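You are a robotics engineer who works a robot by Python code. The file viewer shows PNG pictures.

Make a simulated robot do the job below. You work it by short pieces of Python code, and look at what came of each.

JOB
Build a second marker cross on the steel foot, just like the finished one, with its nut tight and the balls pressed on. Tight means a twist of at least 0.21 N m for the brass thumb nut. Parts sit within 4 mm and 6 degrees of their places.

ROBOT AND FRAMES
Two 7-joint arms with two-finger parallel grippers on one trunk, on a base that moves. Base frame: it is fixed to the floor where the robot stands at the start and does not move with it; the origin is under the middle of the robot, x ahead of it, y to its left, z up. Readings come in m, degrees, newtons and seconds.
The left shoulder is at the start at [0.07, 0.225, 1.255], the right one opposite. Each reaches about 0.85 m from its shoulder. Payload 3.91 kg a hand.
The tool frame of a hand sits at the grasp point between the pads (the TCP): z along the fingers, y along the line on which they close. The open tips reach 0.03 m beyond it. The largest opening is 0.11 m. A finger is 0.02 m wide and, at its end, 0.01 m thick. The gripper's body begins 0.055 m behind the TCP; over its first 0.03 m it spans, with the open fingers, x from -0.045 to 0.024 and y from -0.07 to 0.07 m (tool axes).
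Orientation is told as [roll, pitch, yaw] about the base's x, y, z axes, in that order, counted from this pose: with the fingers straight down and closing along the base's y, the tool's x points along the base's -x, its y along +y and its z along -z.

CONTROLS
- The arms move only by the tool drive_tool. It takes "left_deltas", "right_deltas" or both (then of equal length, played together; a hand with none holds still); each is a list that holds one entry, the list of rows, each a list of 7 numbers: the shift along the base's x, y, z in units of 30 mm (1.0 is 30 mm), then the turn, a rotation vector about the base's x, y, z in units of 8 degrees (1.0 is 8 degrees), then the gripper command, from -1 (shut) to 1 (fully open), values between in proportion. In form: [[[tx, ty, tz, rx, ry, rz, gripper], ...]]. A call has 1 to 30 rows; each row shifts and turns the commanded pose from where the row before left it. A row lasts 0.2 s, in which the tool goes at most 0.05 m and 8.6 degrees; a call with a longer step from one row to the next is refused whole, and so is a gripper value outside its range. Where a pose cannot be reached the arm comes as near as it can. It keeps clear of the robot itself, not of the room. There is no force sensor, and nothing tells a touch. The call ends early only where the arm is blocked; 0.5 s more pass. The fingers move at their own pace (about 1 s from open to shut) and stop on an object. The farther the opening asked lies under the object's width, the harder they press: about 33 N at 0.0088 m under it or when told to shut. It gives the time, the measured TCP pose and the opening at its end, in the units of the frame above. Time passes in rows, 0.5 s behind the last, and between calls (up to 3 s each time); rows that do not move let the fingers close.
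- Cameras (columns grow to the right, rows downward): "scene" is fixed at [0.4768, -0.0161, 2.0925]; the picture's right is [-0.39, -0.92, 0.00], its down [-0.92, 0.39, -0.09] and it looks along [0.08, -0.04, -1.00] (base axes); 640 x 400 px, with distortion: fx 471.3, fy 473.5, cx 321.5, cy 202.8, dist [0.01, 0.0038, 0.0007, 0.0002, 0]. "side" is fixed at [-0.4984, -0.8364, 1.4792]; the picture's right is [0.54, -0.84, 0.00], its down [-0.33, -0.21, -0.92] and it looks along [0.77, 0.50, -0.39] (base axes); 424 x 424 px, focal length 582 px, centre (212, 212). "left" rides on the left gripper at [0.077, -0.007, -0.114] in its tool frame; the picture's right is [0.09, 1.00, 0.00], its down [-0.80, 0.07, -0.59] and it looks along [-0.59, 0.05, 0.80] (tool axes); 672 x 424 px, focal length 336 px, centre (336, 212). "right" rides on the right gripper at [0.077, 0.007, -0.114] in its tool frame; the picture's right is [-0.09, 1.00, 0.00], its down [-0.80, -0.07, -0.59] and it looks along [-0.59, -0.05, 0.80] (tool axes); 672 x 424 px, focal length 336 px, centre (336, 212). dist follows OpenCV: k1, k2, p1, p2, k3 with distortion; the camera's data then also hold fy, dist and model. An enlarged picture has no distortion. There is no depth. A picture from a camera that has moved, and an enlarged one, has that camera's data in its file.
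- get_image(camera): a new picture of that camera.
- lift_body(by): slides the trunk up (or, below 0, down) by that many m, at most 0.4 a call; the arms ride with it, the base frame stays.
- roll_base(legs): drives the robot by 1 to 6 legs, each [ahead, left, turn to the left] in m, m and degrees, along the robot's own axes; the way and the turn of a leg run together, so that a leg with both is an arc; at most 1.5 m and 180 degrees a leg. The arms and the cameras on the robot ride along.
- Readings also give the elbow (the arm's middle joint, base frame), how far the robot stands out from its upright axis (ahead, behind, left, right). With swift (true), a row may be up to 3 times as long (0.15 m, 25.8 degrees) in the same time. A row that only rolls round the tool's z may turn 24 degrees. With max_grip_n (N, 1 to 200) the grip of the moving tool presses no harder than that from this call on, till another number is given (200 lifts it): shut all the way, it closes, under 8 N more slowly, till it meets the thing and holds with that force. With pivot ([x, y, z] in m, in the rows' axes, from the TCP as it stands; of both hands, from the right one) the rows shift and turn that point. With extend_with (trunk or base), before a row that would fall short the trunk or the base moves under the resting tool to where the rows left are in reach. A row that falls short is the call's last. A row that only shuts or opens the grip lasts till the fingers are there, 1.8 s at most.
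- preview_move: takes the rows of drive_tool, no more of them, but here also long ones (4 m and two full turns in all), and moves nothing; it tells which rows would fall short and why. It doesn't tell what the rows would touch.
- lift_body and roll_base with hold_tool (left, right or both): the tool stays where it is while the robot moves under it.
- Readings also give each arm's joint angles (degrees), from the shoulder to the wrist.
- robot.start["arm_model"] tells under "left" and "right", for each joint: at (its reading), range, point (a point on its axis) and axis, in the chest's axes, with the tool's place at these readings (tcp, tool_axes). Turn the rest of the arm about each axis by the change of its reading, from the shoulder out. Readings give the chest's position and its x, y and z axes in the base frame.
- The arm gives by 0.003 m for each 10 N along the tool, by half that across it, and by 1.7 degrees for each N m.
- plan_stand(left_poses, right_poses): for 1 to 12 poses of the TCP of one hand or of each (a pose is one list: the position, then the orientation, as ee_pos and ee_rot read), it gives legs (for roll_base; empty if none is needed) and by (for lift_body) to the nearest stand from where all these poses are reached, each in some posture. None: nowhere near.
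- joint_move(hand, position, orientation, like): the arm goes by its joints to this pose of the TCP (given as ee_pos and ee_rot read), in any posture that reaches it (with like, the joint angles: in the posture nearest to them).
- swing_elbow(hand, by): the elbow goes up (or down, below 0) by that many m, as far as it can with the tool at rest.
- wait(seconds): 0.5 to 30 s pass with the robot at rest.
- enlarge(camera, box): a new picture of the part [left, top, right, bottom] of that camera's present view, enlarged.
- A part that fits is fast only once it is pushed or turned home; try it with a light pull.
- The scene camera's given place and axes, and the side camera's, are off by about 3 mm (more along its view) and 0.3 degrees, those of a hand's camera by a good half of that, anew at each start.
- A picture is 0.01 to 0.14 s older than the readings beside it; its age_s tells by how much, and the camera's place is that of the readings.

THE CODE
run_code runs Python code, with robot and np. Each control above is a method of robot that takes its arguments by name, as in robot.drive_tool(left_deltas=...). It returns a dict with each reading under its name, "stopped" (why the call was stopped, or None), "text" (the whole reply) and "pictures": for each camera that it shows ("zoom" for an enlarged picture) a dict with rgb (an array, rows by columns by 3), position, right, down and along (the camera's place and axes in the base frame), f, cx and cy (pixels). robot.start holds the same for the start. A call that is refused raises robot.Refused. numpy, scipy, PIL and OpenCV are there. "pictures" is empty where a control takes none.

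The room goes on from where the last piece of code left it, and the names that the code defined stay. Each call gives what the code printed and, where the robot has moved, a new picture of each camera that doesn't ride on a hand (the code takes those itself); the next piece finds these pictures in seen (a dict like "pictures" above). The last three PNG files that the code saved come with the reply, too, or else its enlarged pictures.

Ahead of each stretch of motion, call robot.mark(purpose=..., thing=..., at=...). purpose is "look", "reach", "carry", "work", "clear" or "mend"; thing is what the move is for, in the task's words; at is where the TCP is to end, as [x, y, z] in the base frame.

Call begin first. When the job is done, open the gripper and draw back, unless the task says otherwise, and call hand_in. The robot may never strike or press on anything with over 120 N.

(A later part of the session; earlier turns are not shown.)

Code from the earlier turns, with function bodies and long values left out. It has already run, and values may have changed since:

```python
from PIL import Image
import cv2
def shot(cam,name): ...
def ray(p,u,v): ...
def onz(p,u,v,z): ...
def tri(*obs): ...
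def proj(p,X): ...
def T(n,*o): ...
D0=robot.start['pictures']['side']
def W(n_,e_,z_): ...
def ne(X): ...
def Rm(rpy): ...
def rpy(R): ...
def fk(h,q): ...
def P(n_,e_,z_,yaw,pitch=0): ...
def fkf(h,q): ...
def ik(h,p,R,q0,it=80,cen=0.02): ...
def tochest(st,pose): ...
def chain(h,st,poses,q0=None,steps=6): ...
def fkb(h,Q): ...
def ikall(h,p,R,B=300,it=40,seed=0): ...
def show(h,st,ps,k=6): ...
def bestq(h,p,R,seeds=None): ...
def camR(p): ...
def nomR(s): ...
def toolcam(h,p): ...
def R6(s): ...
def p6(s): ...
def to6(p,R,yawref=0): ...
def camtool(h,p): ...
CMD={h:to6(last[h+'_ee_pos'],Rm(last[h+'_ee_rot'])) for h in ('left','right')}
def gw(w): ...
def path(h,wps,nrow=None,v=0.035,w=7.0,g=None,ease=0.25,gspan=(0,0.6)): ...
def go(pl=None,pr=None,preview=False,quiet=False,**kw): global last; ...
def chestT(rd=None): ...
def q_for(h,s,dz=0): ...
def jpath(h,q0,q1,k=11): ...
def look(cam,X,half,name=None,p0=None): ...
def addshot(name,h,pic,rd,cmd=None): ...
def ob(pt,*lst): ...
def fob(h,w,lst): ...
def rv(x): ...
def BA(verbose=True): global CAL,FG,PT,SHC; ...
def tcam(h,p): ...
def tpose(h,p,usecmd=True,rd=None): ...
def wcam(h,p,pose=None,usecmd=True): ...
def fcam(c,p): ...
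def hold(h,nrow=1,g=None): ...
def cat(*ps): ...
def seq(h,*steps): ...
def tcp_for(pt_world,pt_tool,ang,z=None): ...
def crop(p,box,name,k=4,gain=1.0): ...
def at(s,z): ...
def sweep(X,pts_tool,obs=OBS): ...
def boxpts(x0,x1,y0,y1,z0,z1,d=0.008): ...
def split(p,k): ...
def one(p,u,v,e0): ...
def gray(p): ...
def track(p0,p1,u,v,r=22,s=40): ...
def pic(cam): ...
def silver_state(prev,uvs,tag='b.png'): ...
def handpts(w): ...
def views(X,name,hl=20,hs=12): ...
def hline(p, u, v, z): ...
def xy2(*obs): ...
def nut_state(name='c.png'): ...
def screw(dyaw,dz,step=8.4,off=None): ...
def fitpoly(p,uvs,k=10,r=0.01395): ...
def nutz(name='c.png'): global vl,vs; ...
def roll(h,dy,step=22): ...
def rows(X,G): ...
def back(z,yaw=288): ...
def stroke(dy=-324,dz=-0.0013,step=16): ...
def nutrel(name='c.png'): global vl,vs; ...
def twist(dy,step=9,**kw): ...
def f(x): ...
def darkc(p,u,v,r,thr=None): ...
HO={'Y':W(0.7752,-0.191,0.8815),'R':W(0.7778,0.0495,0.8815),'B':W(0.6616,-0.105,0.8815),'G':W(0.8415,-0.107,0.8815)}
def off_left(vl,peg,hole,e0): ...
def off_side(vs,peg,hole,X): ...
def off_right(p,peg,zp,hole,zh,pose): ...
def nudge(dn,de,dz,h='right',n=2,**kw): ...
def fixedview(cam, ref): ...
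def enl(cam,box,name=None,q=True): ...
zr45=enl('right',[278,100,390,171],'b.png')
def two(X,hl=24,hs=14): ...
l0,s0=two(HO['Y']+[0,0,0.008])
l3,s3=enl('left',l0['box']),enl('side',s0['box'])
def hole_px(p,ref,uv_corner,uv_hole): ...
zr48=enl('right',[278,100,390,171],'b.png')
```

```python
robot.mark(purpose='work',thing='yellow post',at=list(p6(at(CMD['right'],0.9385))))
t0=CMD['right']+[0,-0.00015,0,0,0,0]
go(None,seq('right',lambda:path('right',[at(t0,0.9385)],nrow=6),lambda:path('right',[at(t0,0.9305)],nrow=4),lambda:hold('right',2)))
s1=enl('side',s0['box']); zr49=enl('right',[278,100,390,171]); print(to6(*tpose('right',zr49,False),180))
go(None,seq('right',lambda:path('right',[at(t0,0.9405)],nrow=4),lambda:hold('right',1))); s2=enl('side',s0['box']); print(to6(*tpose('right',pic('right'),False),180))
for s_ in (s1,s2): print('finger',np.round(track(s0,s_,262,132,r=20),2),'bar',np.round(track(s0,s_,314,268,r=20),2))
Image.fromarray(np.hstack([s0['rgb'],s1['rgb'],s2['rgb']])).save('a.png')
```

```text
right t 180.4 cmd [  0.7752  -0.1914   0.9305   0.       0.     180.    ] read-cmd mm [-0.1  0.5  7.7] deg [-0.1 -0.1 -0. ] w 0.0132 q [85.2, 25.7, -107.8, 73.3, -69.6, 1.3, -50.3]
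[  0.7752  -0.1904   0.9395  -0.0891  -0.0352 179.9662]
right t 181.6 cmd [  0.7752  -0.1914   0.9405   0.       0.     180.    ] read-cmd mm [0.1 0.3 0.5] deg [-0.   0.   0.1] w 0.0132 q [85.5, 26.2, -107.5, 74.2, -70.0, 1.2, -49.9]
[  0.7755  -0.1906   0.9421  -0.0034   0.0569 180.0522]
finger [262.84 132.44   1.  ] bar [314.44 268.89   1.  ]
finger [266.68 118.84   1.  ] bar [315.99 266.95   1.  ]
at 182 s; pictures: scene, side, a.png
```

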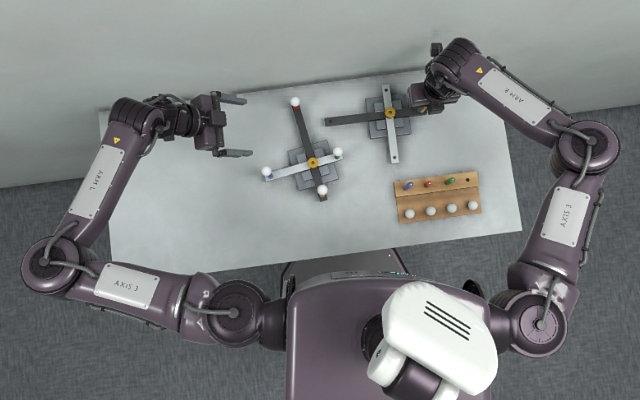

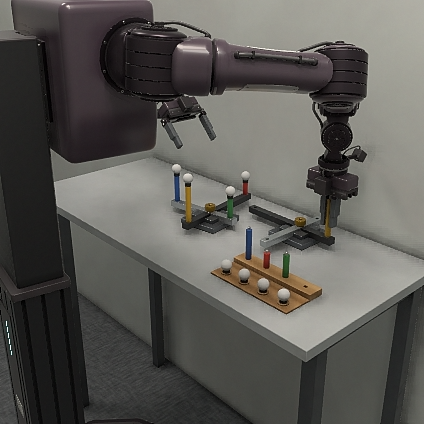

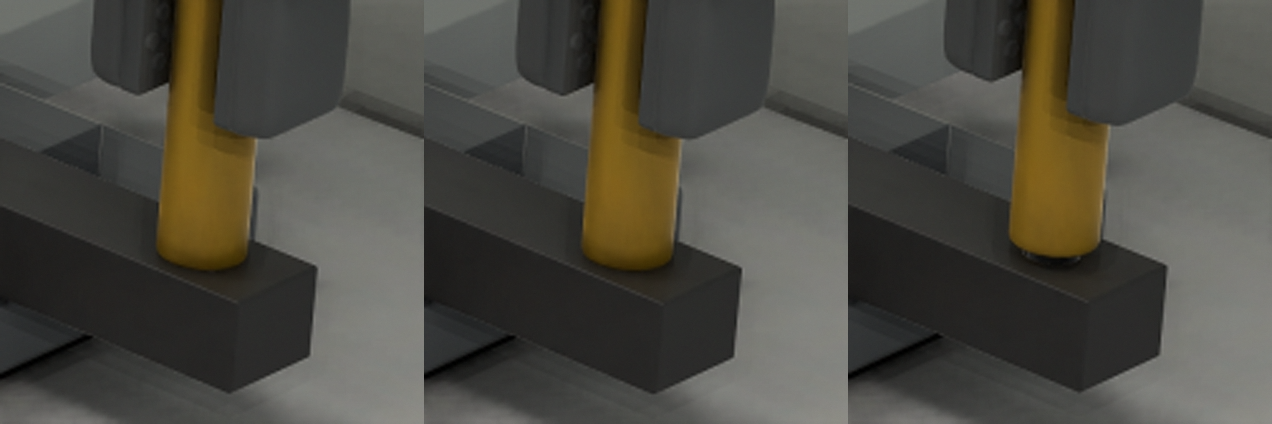

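```python
robot.mark(purpose='carry',thing='yellow post',at=list(p6(at(t0,0.938))))
go(None,seq('right',lambda:path('right',[at(t0,0.938)],nrow=2),lambda:hold('right',1,gw(0.04))))
b4=ne(PT['ball4']); tg=np.r_[b4[:2],0.915,0,0,180]
OBS={k:ne(PT[k]) for k in ('refB','refG','refR','refY','pinB','pinR','pinG')}; OBS['Y']=np.array([0.775,-0.1905,0.976])
pr=seq('right',lambda:path('right',[[0.74,-0.192,0.953,0,0,180],[0.64,-0.275,0.965,0,0,180],[0.55,-0.291,0.945,0,0,180],tg],nrow=14,ease=0.3,g=gw(0.042)),lambda:hold('right',1))
sweep(pr[0],handpts(0.042)); go(None,pr,preview=True)
```

```text
right t 182.6 cmd [  0.7752  -0.1914   0.938    0.       0.     180.    ] read-cmd mm [-1.1  1.3  0.7] deg [-0.  0.  0.] w 0.0399 q [85.2, 26.2, -107.6, 74.1, -69.7, 1.0, -49.9]
clear {'refB': 0.337, 'refG': 0.163, 'refR': 0.25, 'refY': 0.228, 'pinB': 0.092, 'pinR': 0.061, 'pinG': 0.004, 'pinY': 0.007} n max 0.875
right_deltas 15 max step 0.036006845945165074 0.0
every row is in reach
at 183 s; pictures: scene, side
```

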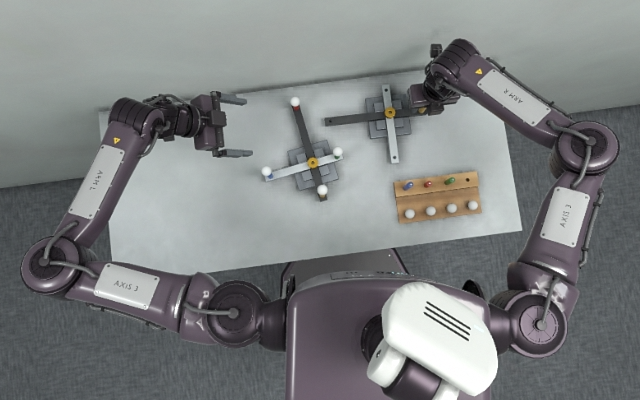

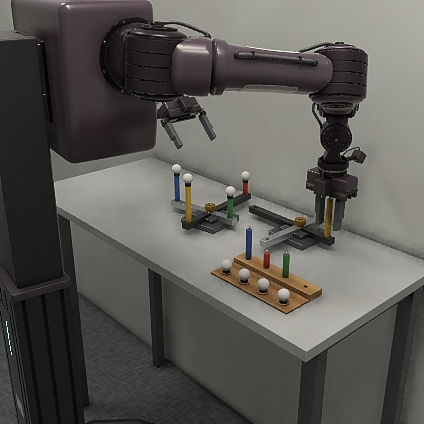

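```python
pr=seq('right',lambda:path('right',[[0.74,-0.1915,0.953,0,0,180],[0.65,-0.278,0.972,0,0,180],[0.555,-0.293,0.96,0,0,180],tg],nrow=14,ease=0.3,g=gw(0.04)),lambda:hold('right',1))
sweep(pr[0],handpts(0.04),OBS)
robot.mark(purpose='reach',thing='ball',at=list(p6(at(tg,0.89))))
go(None,pr); R50=shot('right','a.png'); zr50=enl('right',[278,110,390,181],'b.png'); pose=tpose('right',R50); print(to6(*pose,180))
```

```text
clear {'refB': 0.336, 'refG': 0.163, 'refR': 0.25, 'refY': 0.229, 'pinB': 0.096, 'pinR': 0.069, 'pinG': 0.012, 'Y': 0.006} n max 0.875
right t 186.1 cmd [  0.5126  -0.2891   0.915    0.       0.     180.    ] read-cmd mm [-0.4  1.   1.4] deg [ 0.  -0.1  0.1] w 0.0399 q [81.7, 75.1, -116.3, 125.9, -62.1, -21.2, -52.8]
[  0.5124  -0.2884   0.9162  -0.0326  -0.0039 180.0124]
at 186 s; pictures: scene, side, a.png, b.png
```

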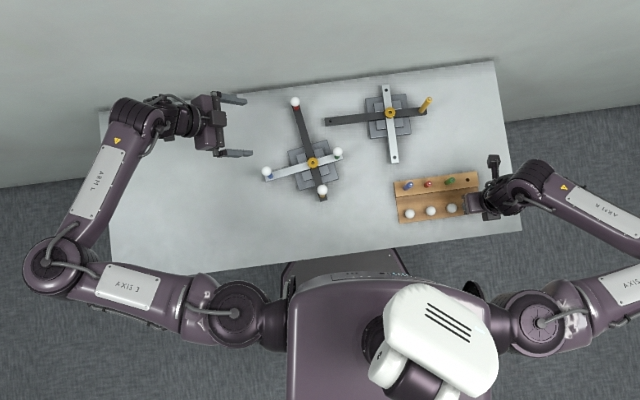

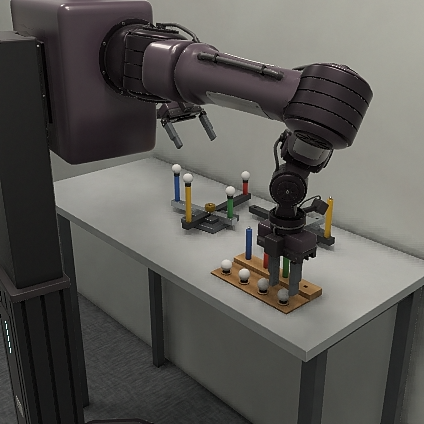

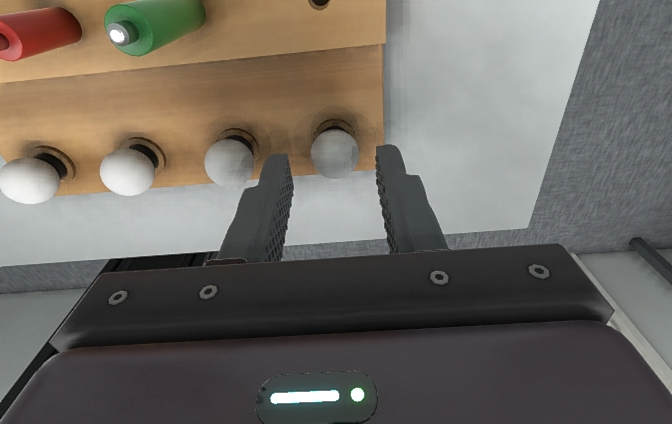

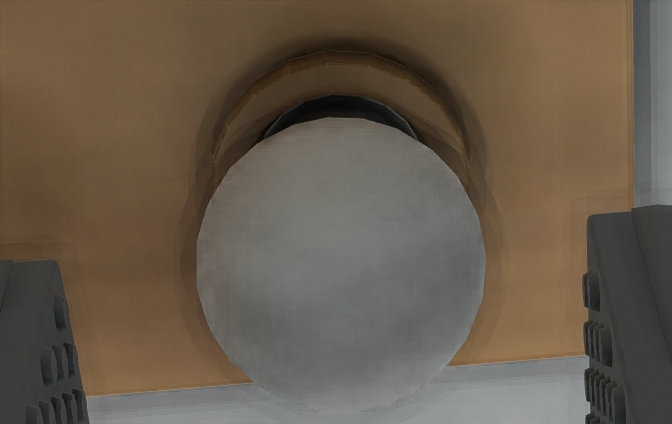

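```python
wc=wcam('right',zr50,pose=pose); bc=onz(wc,341,264,0.874); print(ne(bc),pose[1].T@(bc-pose[0]))
dw=ne(bc-pose[0]); tg=CMD['right']+[dw[0],dw[1]+0.0003,0,0,0,0]; tg[2]=0.889; print(tg)
go(None,seq('right',lambda:path('right',[tg],nrow=4),lambda:hold('right',1),lambda:hold('right',1,-1),lambda:hold('right',1)))
zr51=enl('right',[278,130,390,215],'a.png'); print(to6(*tpose('right',zr51),180))
robot.mark(purpose='carry',thing='ball',at=list(W(0.775,-0.191,1.025)))
go(None,seq('right',lambda:path('right',[at(tg,0.903)],nrow=3),lambda:hold('right',1))); zr52=enl('right',[278,130,390,215],'b.png')
zd16=look('side',W(0.5126,-0.2891,0.878),20,'c.png',p0=fcam('side',D0))
```

```text
[ 0.5129 -0.2892  0.874 ] [0.0005 0.0008 0.0422]
[  0.5132  -0.2896   0.889    0.       0.     180.    ]
right t 188.1 cmd [  0.5132  -0.2896   0.889    0.       0.     180.    ] read-cmd mm [-0.4  0.5  0.3] deg [-0.   0.   0.1] w 0.023 q [78.0, 72.5, -117.5, 121.9, -57.2, -22.7, -55.2]
[  0.5131  -0.289    0.8897  -0.0065   0.0607 180.0414]
right t 189.1 cmd [  0.5132  -0.2896   0.903    0.       0.     180.    ] read-cmd mm [0.9 2.  1.1] deg [-0.   0.1  0. ] w 0.023 q [79.5, 73.7, -116.3, 123.9, -60.0, -21.9, -53.9]
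at 189 s; pictures: scene, side, a.png, b.png, c.png
```

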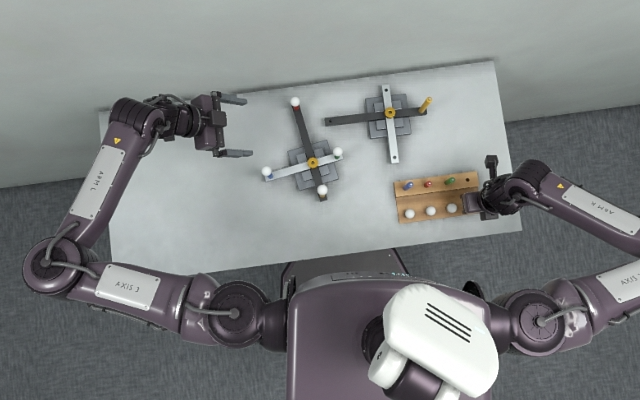

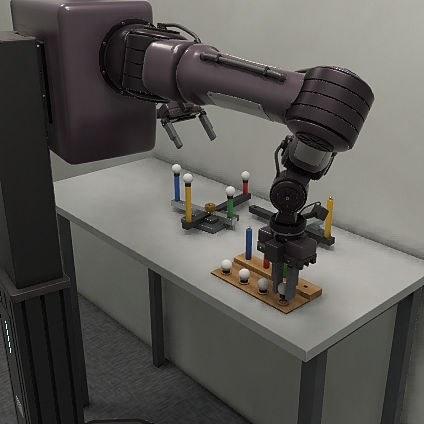

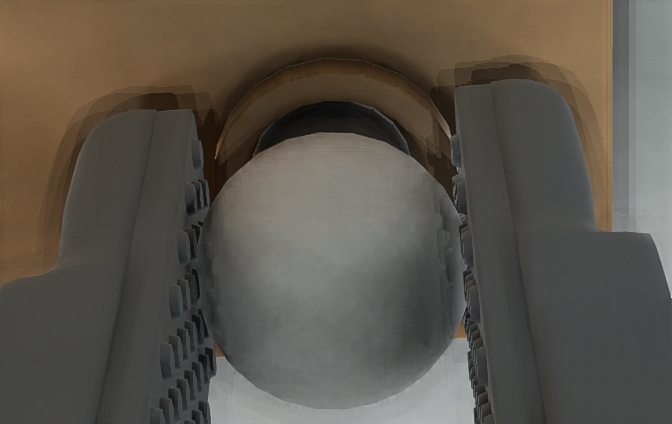

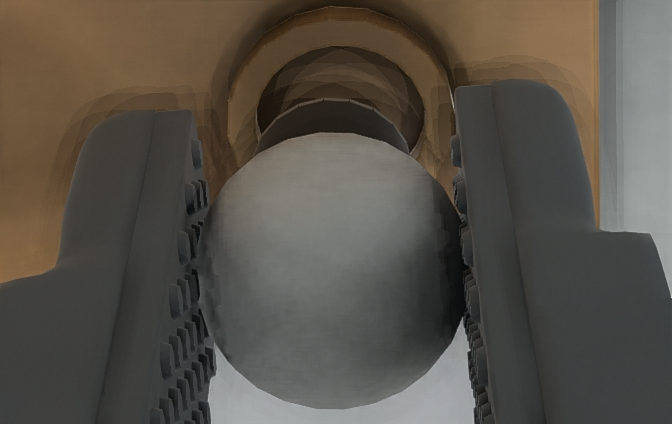

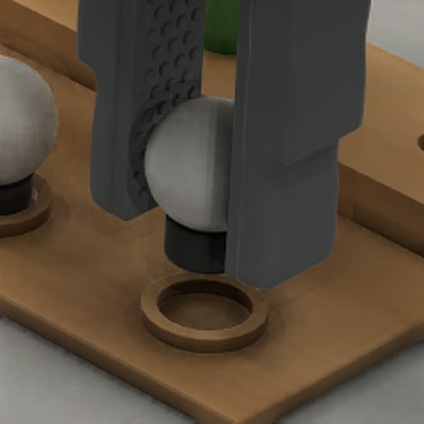

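```python
tc=tcam('right',zr52); BT=onz(tc,332,270,0.0157); print(BT,onz(tc,327,99,0.0362))
tg=np.array([0.7752-BT[0]-0.0002,-0.1912,1.0215,0,0,180])
pr=seq('right',lambda:path('right',[[0.535,-0.287,0.955,0,0,180],[0.64,-0.25,1.02,0,0,180],[0.745,-0.2,1.034,0,0,180],tg],nrow=15,ease=0.4),lambda:hold('right',2))
ballp=boxpts(-0.012,0.012,-0.012,0.012,0.003,0.036)
sweep(pr[0],np.vstack([handpts(0.024),ballp]),OBS); go(None,pr,preview=True)
go(None,pr); R53=shot('right','a.png'); zr53=enl('right',[278,110,390,205],'b.png'); pose=tpose('right',R53); print(to6(*pose,180))
vl,vs=views(W(0.775,-0.1905,0.985),'c.png',24,14)
```

```text
[-0.0009 -0.0001  0.0157] [ 0.006  -0.      0.0362]
clear {'refB': 0.355, 'refG': 0.2, 'refR': 0.28, 'refY': 0.254, 'pinB': 0.094, 'pinR': 0.066, 'pinG': 0.021, 'Y': -0.002} n max 0.876
right_deltas 17 max step 0.04053632937306701 0.0
every row is in reach
right t 192.9 cmd [  0.7759  -0.1912   1.0215   0.       0.     180.    ] read-cmd mm [1.2 1.1 0.4] deg [-0.1  0.1  0.1] w 0.023 q [101.0, 26.9, -115.0, 82.2, -71.4, 12.3, -43.6]
[  0.7761  -0.1905   1.0219  -0.0731   0.0909 180.0451]
at 193 s; pictures: scene, side, a.png, b.png, c.png
```

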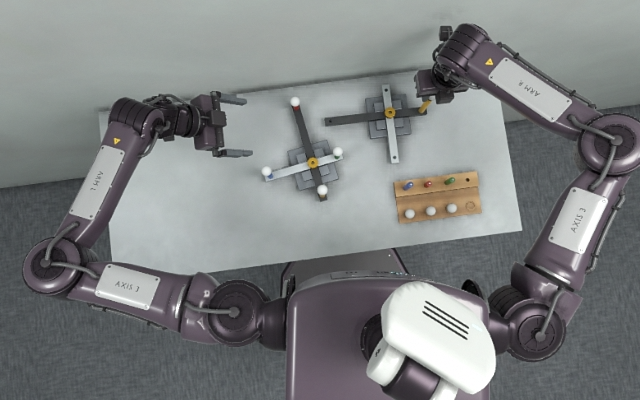

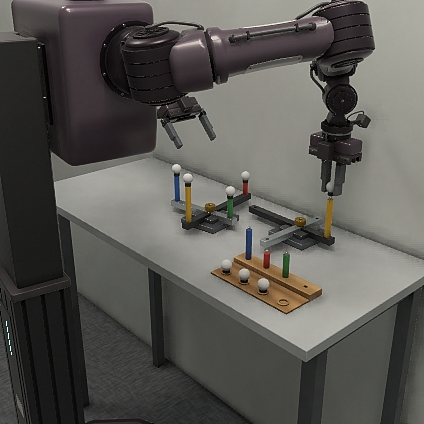

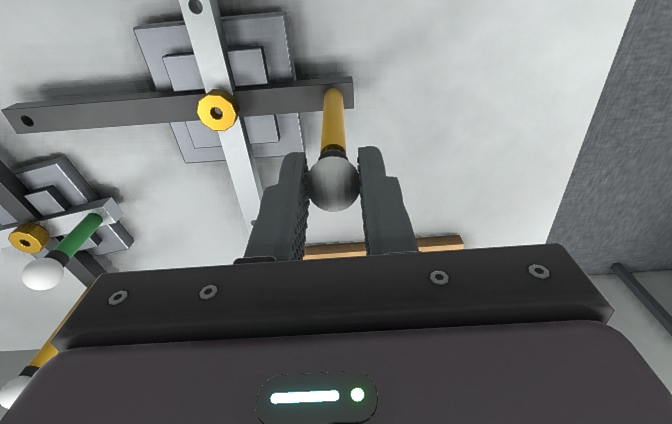

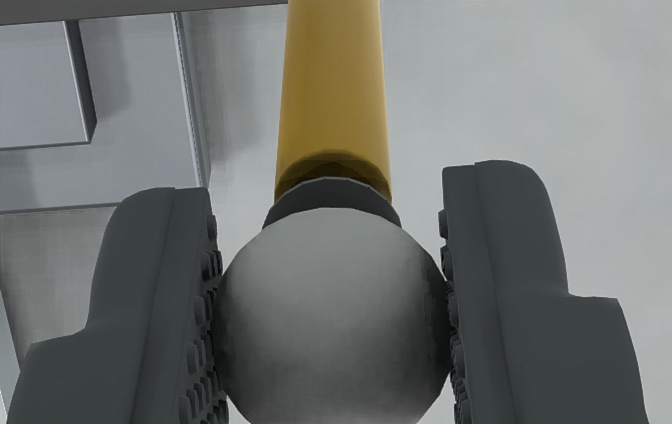

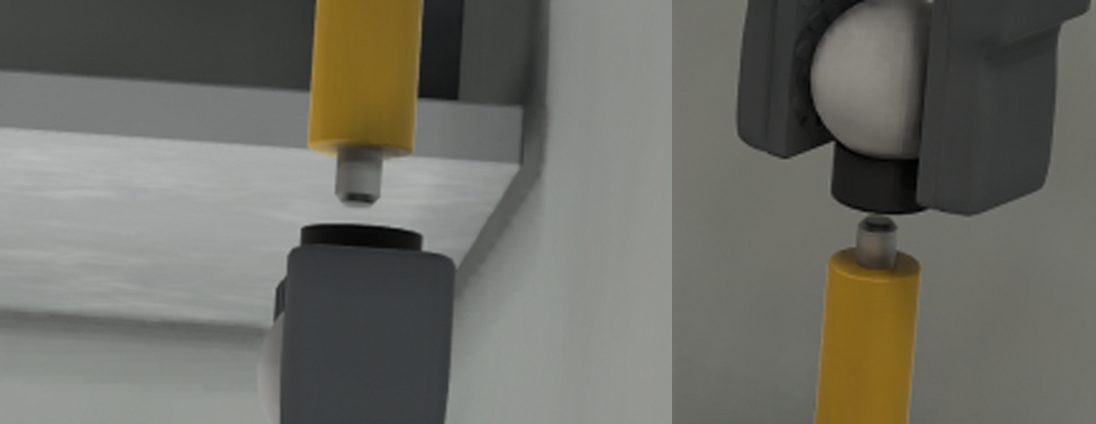

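```python
off_left(vl,(362,233),(357.5,204),-0.1905)
tc=tcam('right',zr53); zp=1.0219-0.9744; pe=[onz(tc,*uv,zp) for uv in [(274.5,205),(392,200),(333,150)]]; print(pe)
dy=(pe[0][1]+pe[1][1])/2-BT[1]; print('post - ball in tool y',dy*1000)
```

```text
left: hole-peg n -0.83 mm, gap 3.8 mm [ 0.7769 -0.1905  0.9837]
[array([-0.0024, -0.0073,  0.0475]), array([-0.003 ,  0.0067,  0.0475]), array([0.004 , 0.0003, 0.0475])]
post - ball in tool y -0.1927244661789674
at 193 s; pictures: none, as the robot has not moved
```

```python
nudge(-1.15,0.45,-2.3)
zr54=enl('right',[278,110,390,205],'b.png'); vl,vs=views(W(0.775,-0.1905,0.985),'c.png',24,14)
```

```text
right t 193.6 cmd [  0.7748  -0.1908   1.0192   0.       0.     180.    ] read-cmd mm [-1.2 -0.8  2.1] deg [-0.1  0.1  0. ] w 0.023 q [100.9, 27.1, -115.0, 82.7, -71.3, 12.0, -43.3]
at 194 s; pictures: scene, side, b.png, c.png
```

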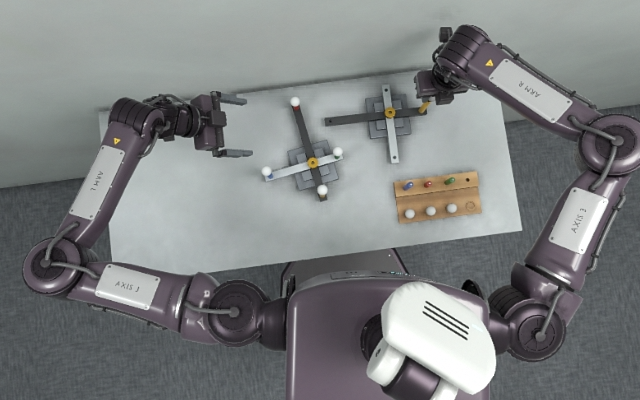

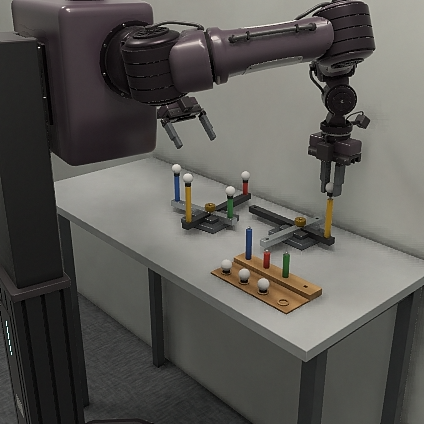

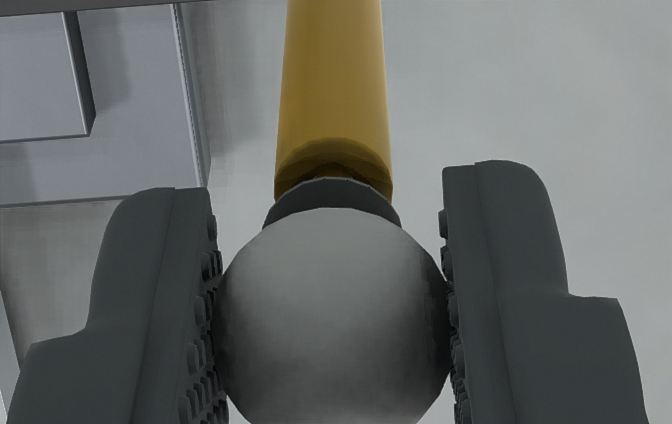

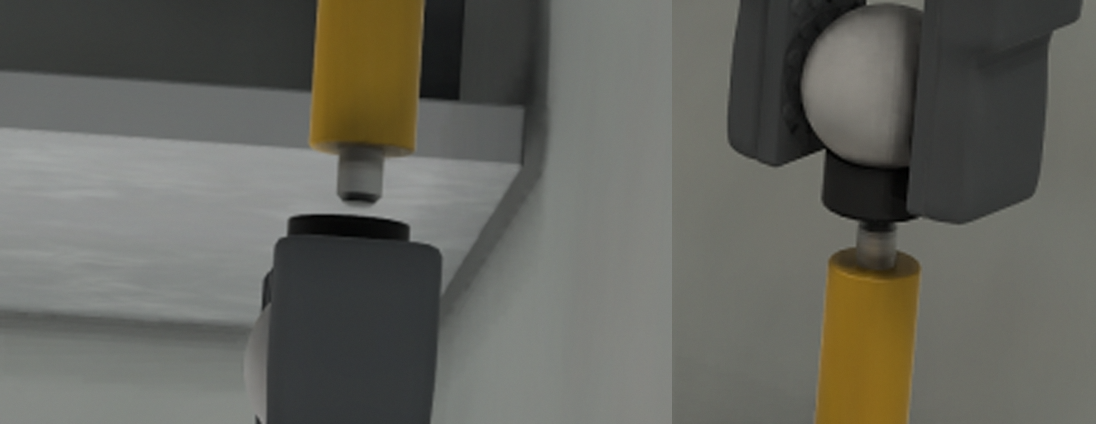

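```python
def nudge(dn,de,dz,h='right',n=2,k=2,**kw):
    p=seq(h,lambda:path(h,[CMD[h]+np.r_[dn,de,dz,0,0,0]/1000],nrow=n),lambda:hold(h,k))
    return go(*( (None,p) if h=='right' else (p,None)),**kw)
off_left(vl,(348.5,223),(359,204),-0.1905)
nudge(1.0,0.1,-1.0,k=3)
zr55=enl('right',[278,110,390,205],'b.png'); vl,vs=views(W(0.775,-0.1905,0.985),'c.png',24,14)
```

```text
left: hole-peg n 1.21 mm, gap 2.6 mm [ 0.7771 -0.1905  0.9838]
right t 194.7 cmd [  0.7758  -0.1907   1.0182   0.       0.     180.    ] read-cmd mm [-0.8  0.4  1.3] deg [-0.   0.1  0.1] w 0.023 q [100.7, 27.0, -115.0, 82.6, -71.2, 11.9, -43.3]
at 195 s; pictures: scene, side, b.png, c.png
```

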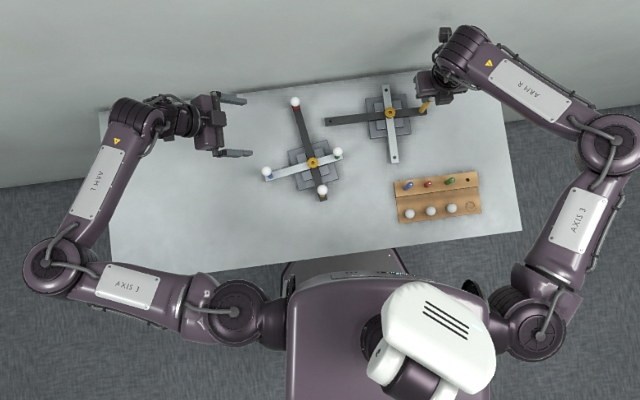

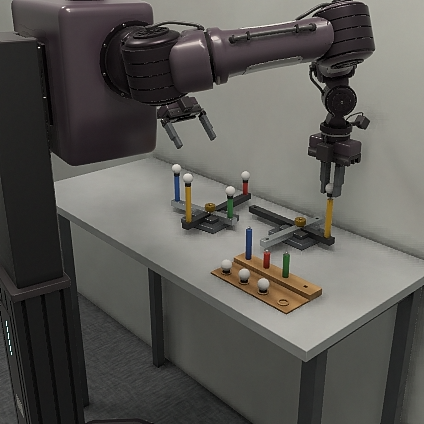

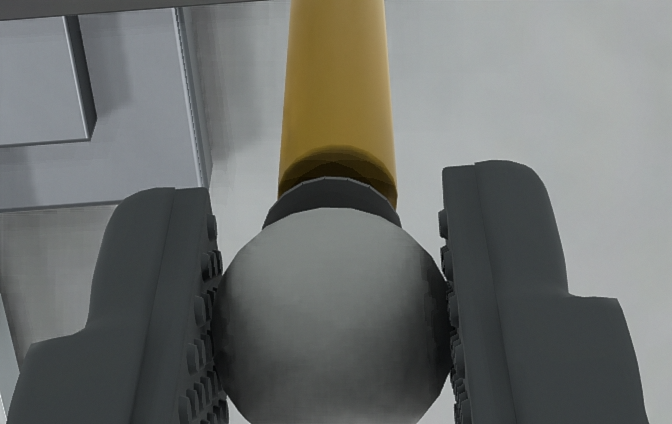

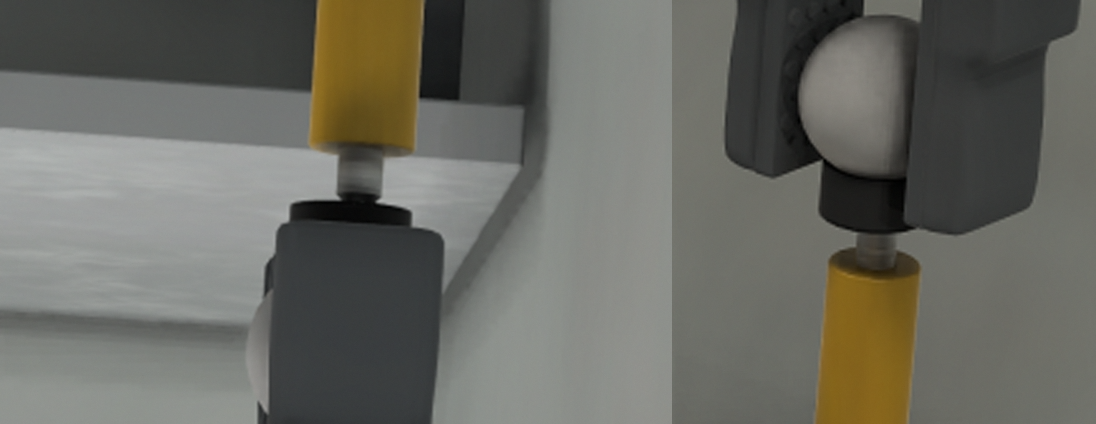

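```python
off_left(vl,(351,209),(359,204),-0.1905)
vl_p=vl; zp_=zr55
nudge(0.9,-0.3,0,k=1)
zr56=enl('right',[278,110,390,205],'b.png'); vl,vs=views(W(0.775,-0.1905,0.985),'c.png',24,14)
```

```text
left: hole-peg n 1.00 mm, gap 0.7 mm [ 0.7771 -0.1905  0.9838]
right t 195.4 cmd [  0.7767  -0.191    1.0182   0.       0.     180.    ] read-cmd mm [-0.3  0.2  2.4] deg [-0.   0.1  0.1] w 0.023 q [100.7, 26.8, -115.0, 82.2, -71.2, 12.0, -43.5]
at 195 s; pictures: scene, side, b.png, c.png
```

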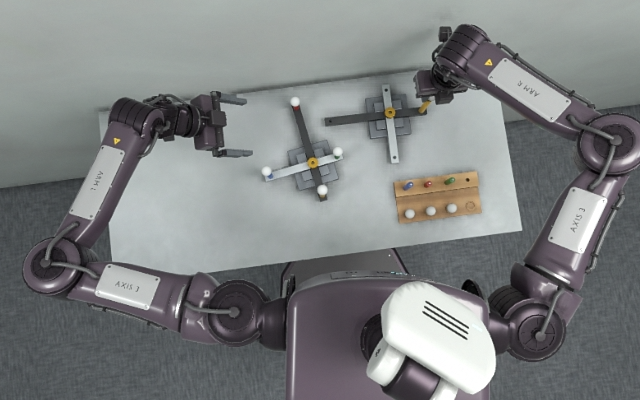

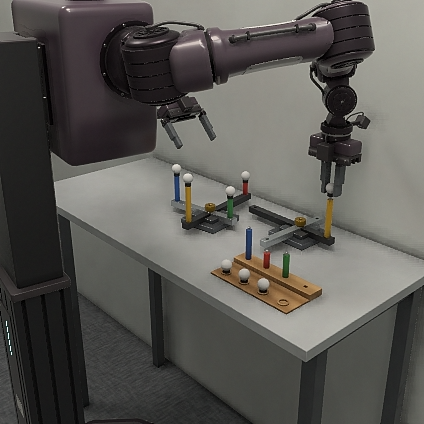

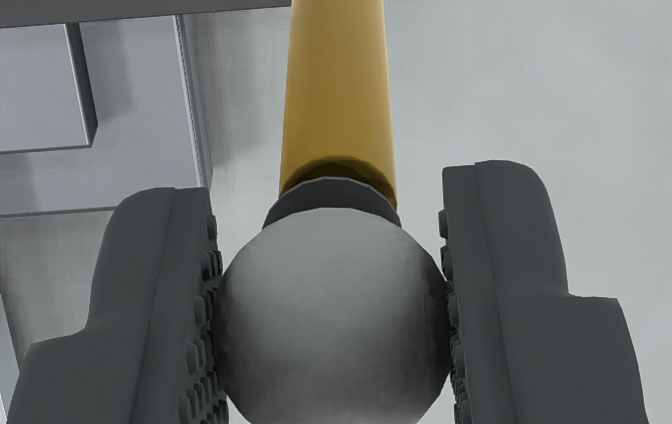

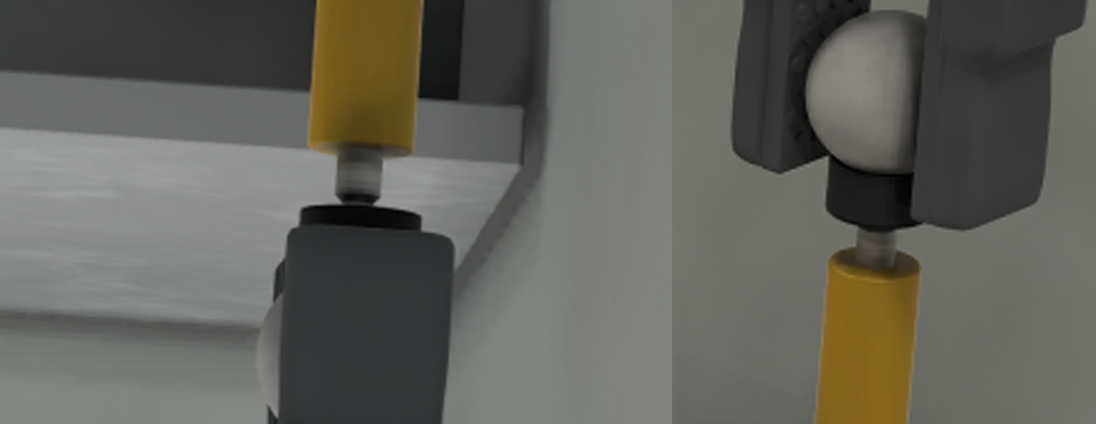

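```python
robot.mark(purpose='work',thing='ball',at=list(p6(CMD['right']-[0,0,0.010,0,0,0])))
t0=CMD['right']+[-0.0003,-0.0003,0,0,0,0]
go(None,seq('right',lambda:path('right',[t0-[0,0,0.0008,0,0,0]],nrow=1),lambda:path('right',[t0-[0,0,0.006,0,0,0]],nrow=5,ease=0.1),lambda:hold('right',1)))
zr57=enl('right',[278,110,390,205],'b.png'); vl,vs=views(W(0.775,-0.1905,0.985),'c.png',24,14); print(to6(*tpose('right',zr57,False),180))
```

```text
right t 196.9 cmd [  0.7764  -0.1913   1.0122   0.       0.     180.    ] read-cmd mm [0.1 1.  1.6] deg [-0.   0.2  0.1] w 0.023 q [100.1, 26.8, -115.2, 82.0, -70.7, 11.6, -43.6]
[  0.7757  -0.19     1.0144   0.0309   0.2296 180.0324]
at 197 s; pictures: scene, side, b.png, c.png
```

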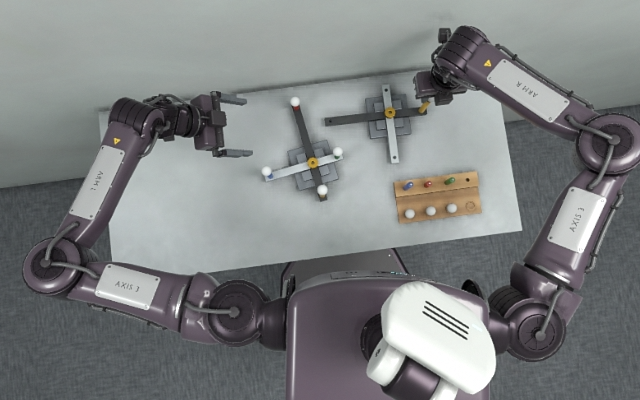

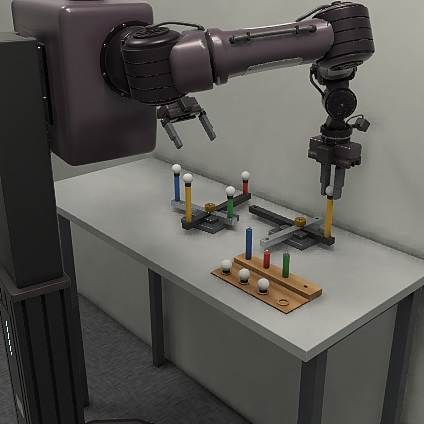

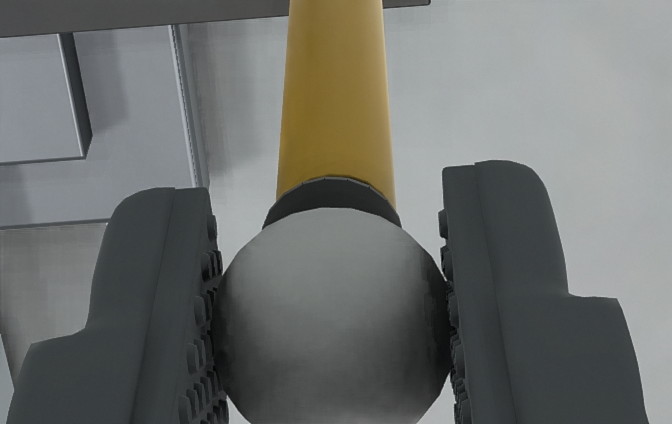

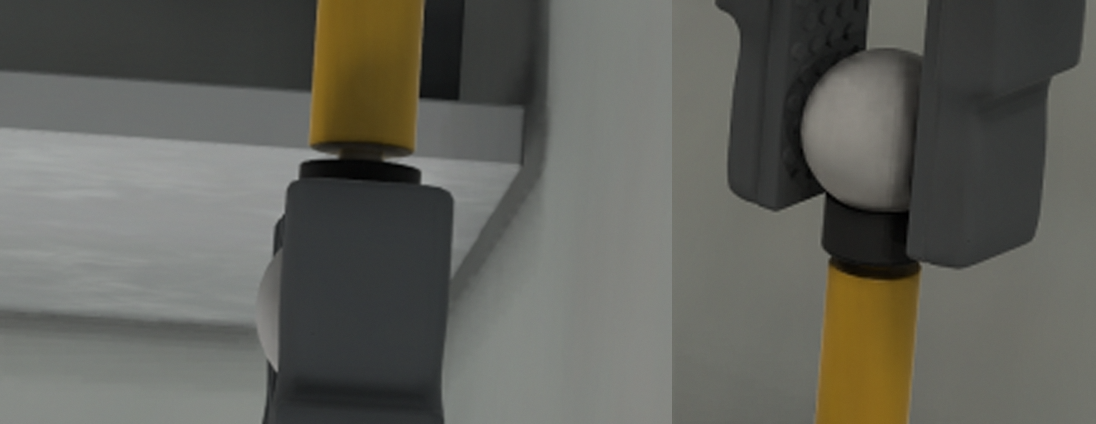

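```python
lref=enl('left',vl['box']); z0=CMD['right'][2]; ims=[]
def gapnow():
    p=enl('left',lref['box']); f_=track(lref,p,440,190,r=18,s=45); b_=track(lref,p,520,105,r=18,s=20)
    trav=-((f_[1]-190)-(b_[1]-105))/7.55; cm=(z0-CMD['right'][2])*1000
    print('cmd travel %.1f real %.2f -> force ~%.1f N'%(cm,trav,(cm-trav)/0.3)); ims.append(p['rgb'][90:260,270:470]); return trav,(cm-trav)/0.3
for dz in (-2.5,-1.5,-1.5,-1.5):
    nudge(0,0,dz,k=1,quiet=True); trav,F=gapnow()
    if trav>2.2 and F>3: break
Image.fromarray(cv2.resize(np.hstack([lref['rgb'][90:260,270:470]]+ims),None,fx=1.5,fy=1.5)).save('a.png')
```

```text
cmd travel 2.5 real 1.97 -> force ~1.8 N
cmd travel 4.0 real 2.25 -> force ~5.8 N
at 198 s; pictures: scene, side, a.png
```

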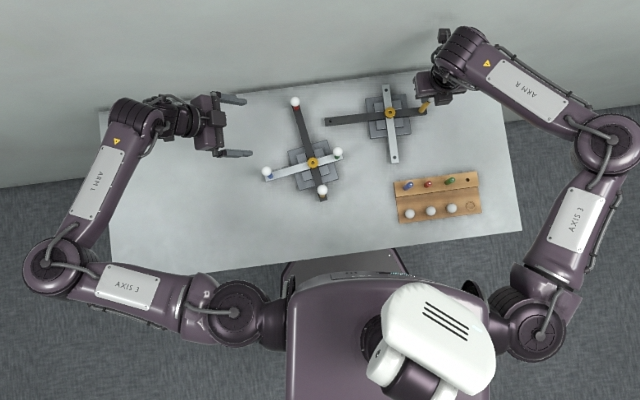

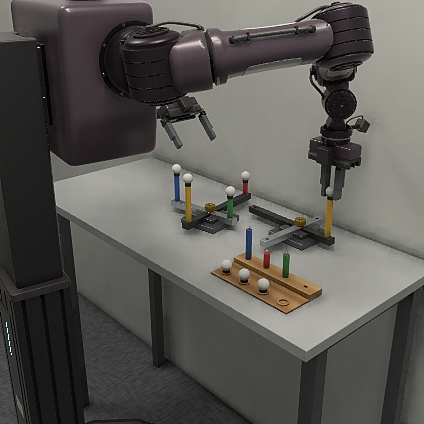

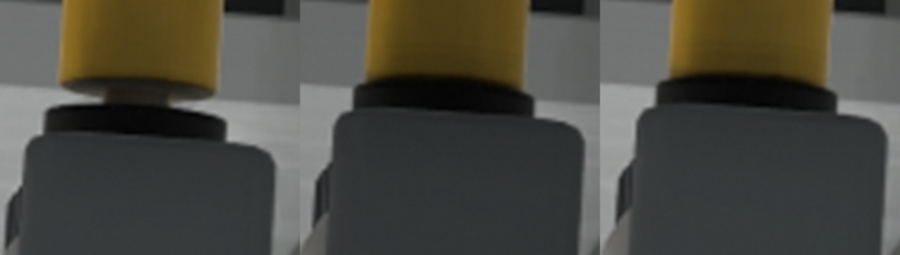

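```python
sb0=enl('side',s0['box'])
go(None,seq('right',lambda:path('right',[at(CMD['right'],1.0138)],nrow=3),lambda:hold('right',2)))
sb1=enl('side',s0['box']); p=enl('left',lref['box'])
Image.fromarray(np.hstack([p['rgb'][:,150:574],sb0['rgb'],sb1['rgb']])).save('a.png')
```

```text
right t 199.4 cmd [  0.7764  -0.1913   1.0138   0.       0.     180.    ] read-cmd mm [-0.7 -0.2  1.1] deg [-0.2  0.3  0. ] w 0.023 q [100.2, 26.5, -115.1, 81.9, -71.0, 11.6, -43.5]
at 199 s; pictures: scene, side, a.png
```

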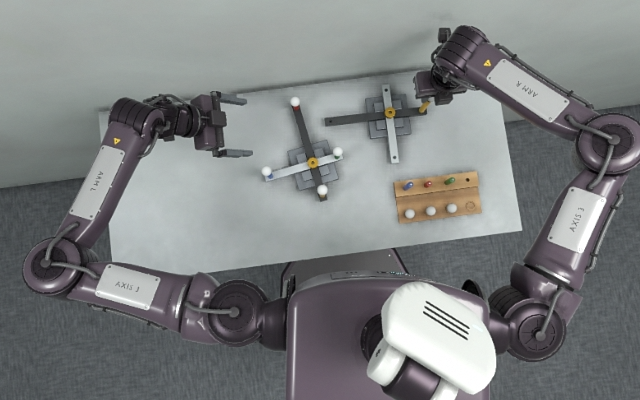

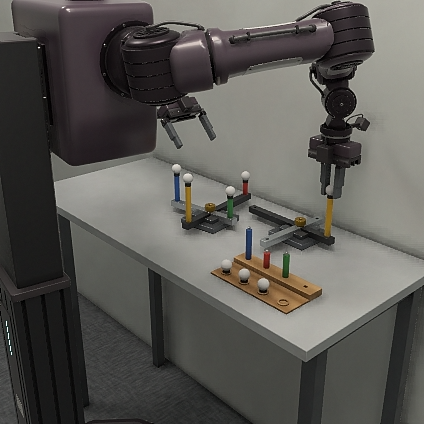

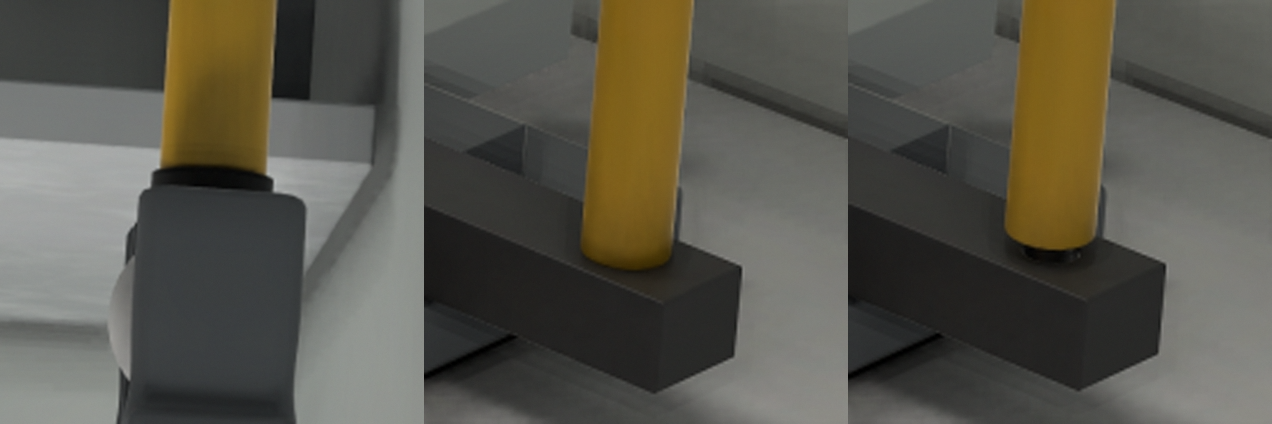

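```python
ims=[]
go(None,seq('right',lambda:path('right',[at(CMD['right'],1.0052)],nrow=5),lambda:hold('right',1))); gapnow()
sb2=enl('side',s0['box']); print('bar',np.round(track(sb1,sb2,314,266,r=20),2),np.round(track(sb1,sb0,314,266,r=20),2))
zr58=enl('right',[278,110,390,205]); print('ball in hand',track(zr57,zr58,330,180,r=25))
Image.fromarray(np.hstack([cv2.resize(ims[0],(499,424)),sb2['rgb']])).save('a.png')
```

```text
right t 200.8 cmd [  0.7764  -0.1913   1.0052   0.       0.     180.    ] read-cmd mm [-0.7  1.2  6.7] deg [-0.1  0.2  0. ] w 0.023 q [99.6, 26.4, -115.3, 81.2, -70.6, 11.4, -43.9]
cmd travel 7.0 real 2.29 -> force ~15.7 N
bar [315.15 268.7    1.  ] [314.08 268.72   1.  ]
ball in hand (np.float64(330.25157392024994), np.float64(180.46641597151756), 0.9759311676025391)
at 201 s; pictures: scene, side, a.png
```

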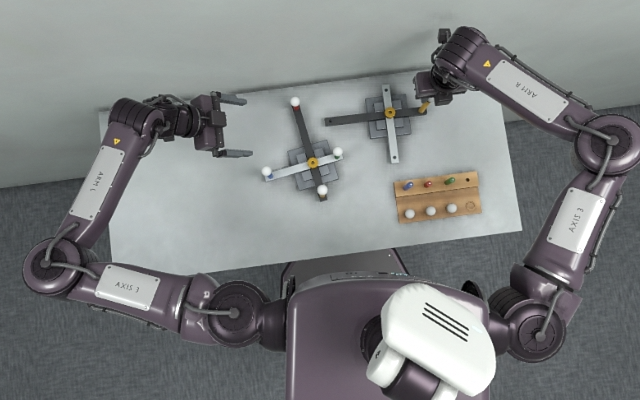

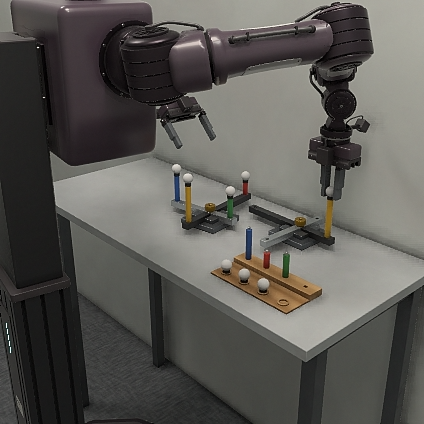

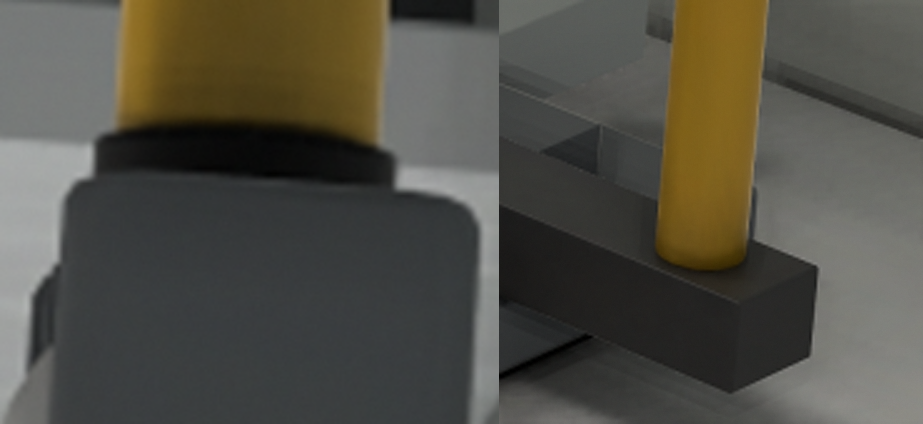

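```python
robot.mark(purpose='clear',thing='ball',at=list(p6(at(CMD['right'],1.0102))))
go(None,seq('right',lambda:path('right',[at(CMD['right'],1.0102)],nrow=2),lambda:hold('right',1,gw(0.042))))
pB=ne(PT['pinB']); tg=np.r_[pB[0]+0.0003,pB[1]-0.0005,0.9145,0,0,180]
OBS={k:ne(PT[k]) for k in ('refB','refG','refR','refY','pinR','pinG')}; OBS['Yball']=np.array([0.775,-0.1905,0.996]); OBS['pinB']=pB-[0,0,0.005]
pr=seq('right',lambda:path('right',[[0.742,-0.19,1.012,0,0,180],[0.68,-0.145,0.975,0,0,180],[0.62,-0.1245,0.935,0,0,180],tg],nrow=13,ease=0.35,g=gw(0.036),gspan=(0.35,0.6)),lambda:hold('right',2))
sweep(pr[0],handpts(0.038),OBS); go(None,pr,preview=True)
robot.mark(purpose='reach',thing='blue post',at=list(p6(tg)))
go(None,pr); R60=shot('right','a.png'); zr60=enl('right',[278,100,390,171],'b.png'); pose=tpose('right',R60); print(to6(*pose,180))
```

```text
right t 201.8 cmd [  0.7764  -0.1913   1.0102   0.       0.     180.    ] read-cmd mm [-1.1  1.3 -0.4] deg [-0.3  0.1  0.1] w 0.0421 q [99.7, 26.6, -115.2, 81.8, -70.6, 11.2, -43.6]
clear {'refB': 0.265, 'refG': 0.1, 'refR': 0.244, 'refY': 0.136, 'pinR': 0.007, 'pinG': 0.048, 'Yball': 0.006, 'pinB': 0.006} n max 0.876
right_deltas 15 max step 0.03141917790390181 0.0
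every row is in reach
right t 205.1 cmd [  0.5802  -0.124    0.9145   0.       0.     180.    ] read-cmd mm [0.1 1.6 0.2] deg [ 0.2 -0.1 -0.1] w 0.036 q [87.6, 32.9, -119.4, 116.8, -62.7, -15.4, -18.1]
[  0.5792  -0.123    0.915    0.1081  -0.0149 179.9838]
at 205 s; pictures: scene, side, a.png, b.png
```

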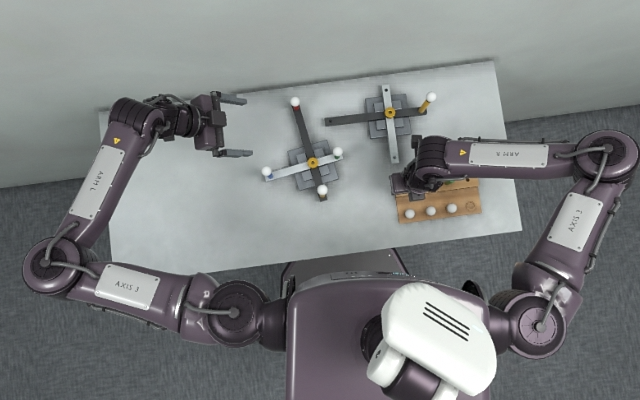

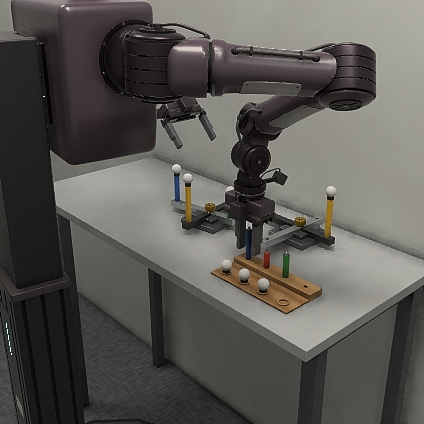

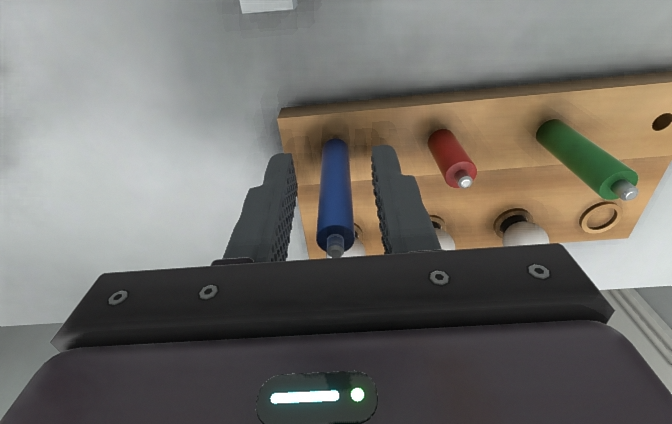

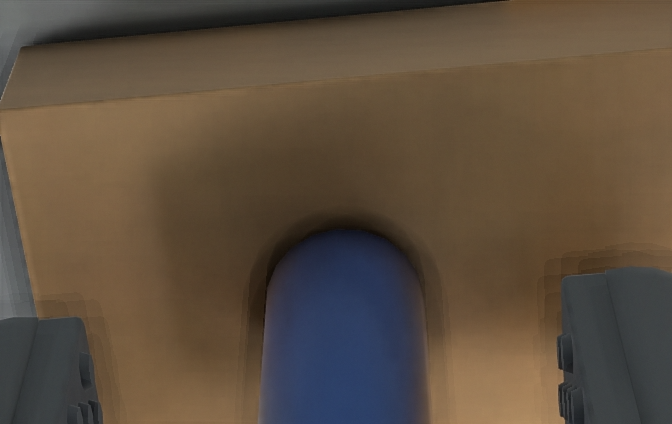

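```python
go(None,seq('right',lambda:path('right',[CMD['right']+[0,-0.001,0,0,0,0]],nrow=1),lambda:hold('right',1,-1),lambda:hold('right',1)))
zB=to6(*tpose('right',pic('right')),180)[2]; print(zB)
robot.mark(purpose='carry',thing='blue post',at=list(W(0.661,-0.104,0.93)))
go(None,path('right',[at(CMD['right'],0.943)],nrow=5)); zr61=enl('right',[278,100,390,171],'b.png')
```

```text
right t 206.1 cmd [  0.5802  -0.125    0.9145   0.       0.     180.    ] read-cmd mm [ 0.9  0.1 -0.4] deg [ 0.2 -0.  -0.1] w 0.0129 q [87.7, 33.2, -119.5, 116.9, -62.7, -15.3, -18.3]
0.914874742274239
right t 207.4 cmd [  0.5802  -0.125    0.943    0.       0.     180.    ] read-cmd mm [-1.8  0.1  0.8] deg [ 0.2 -0.  -0.1] w 0.0129 q [92.2, 34.0, -118.3, 120.8, -65.3, -12.0, -15.1]
at 207 s; pictures: scene, side, b.png
```

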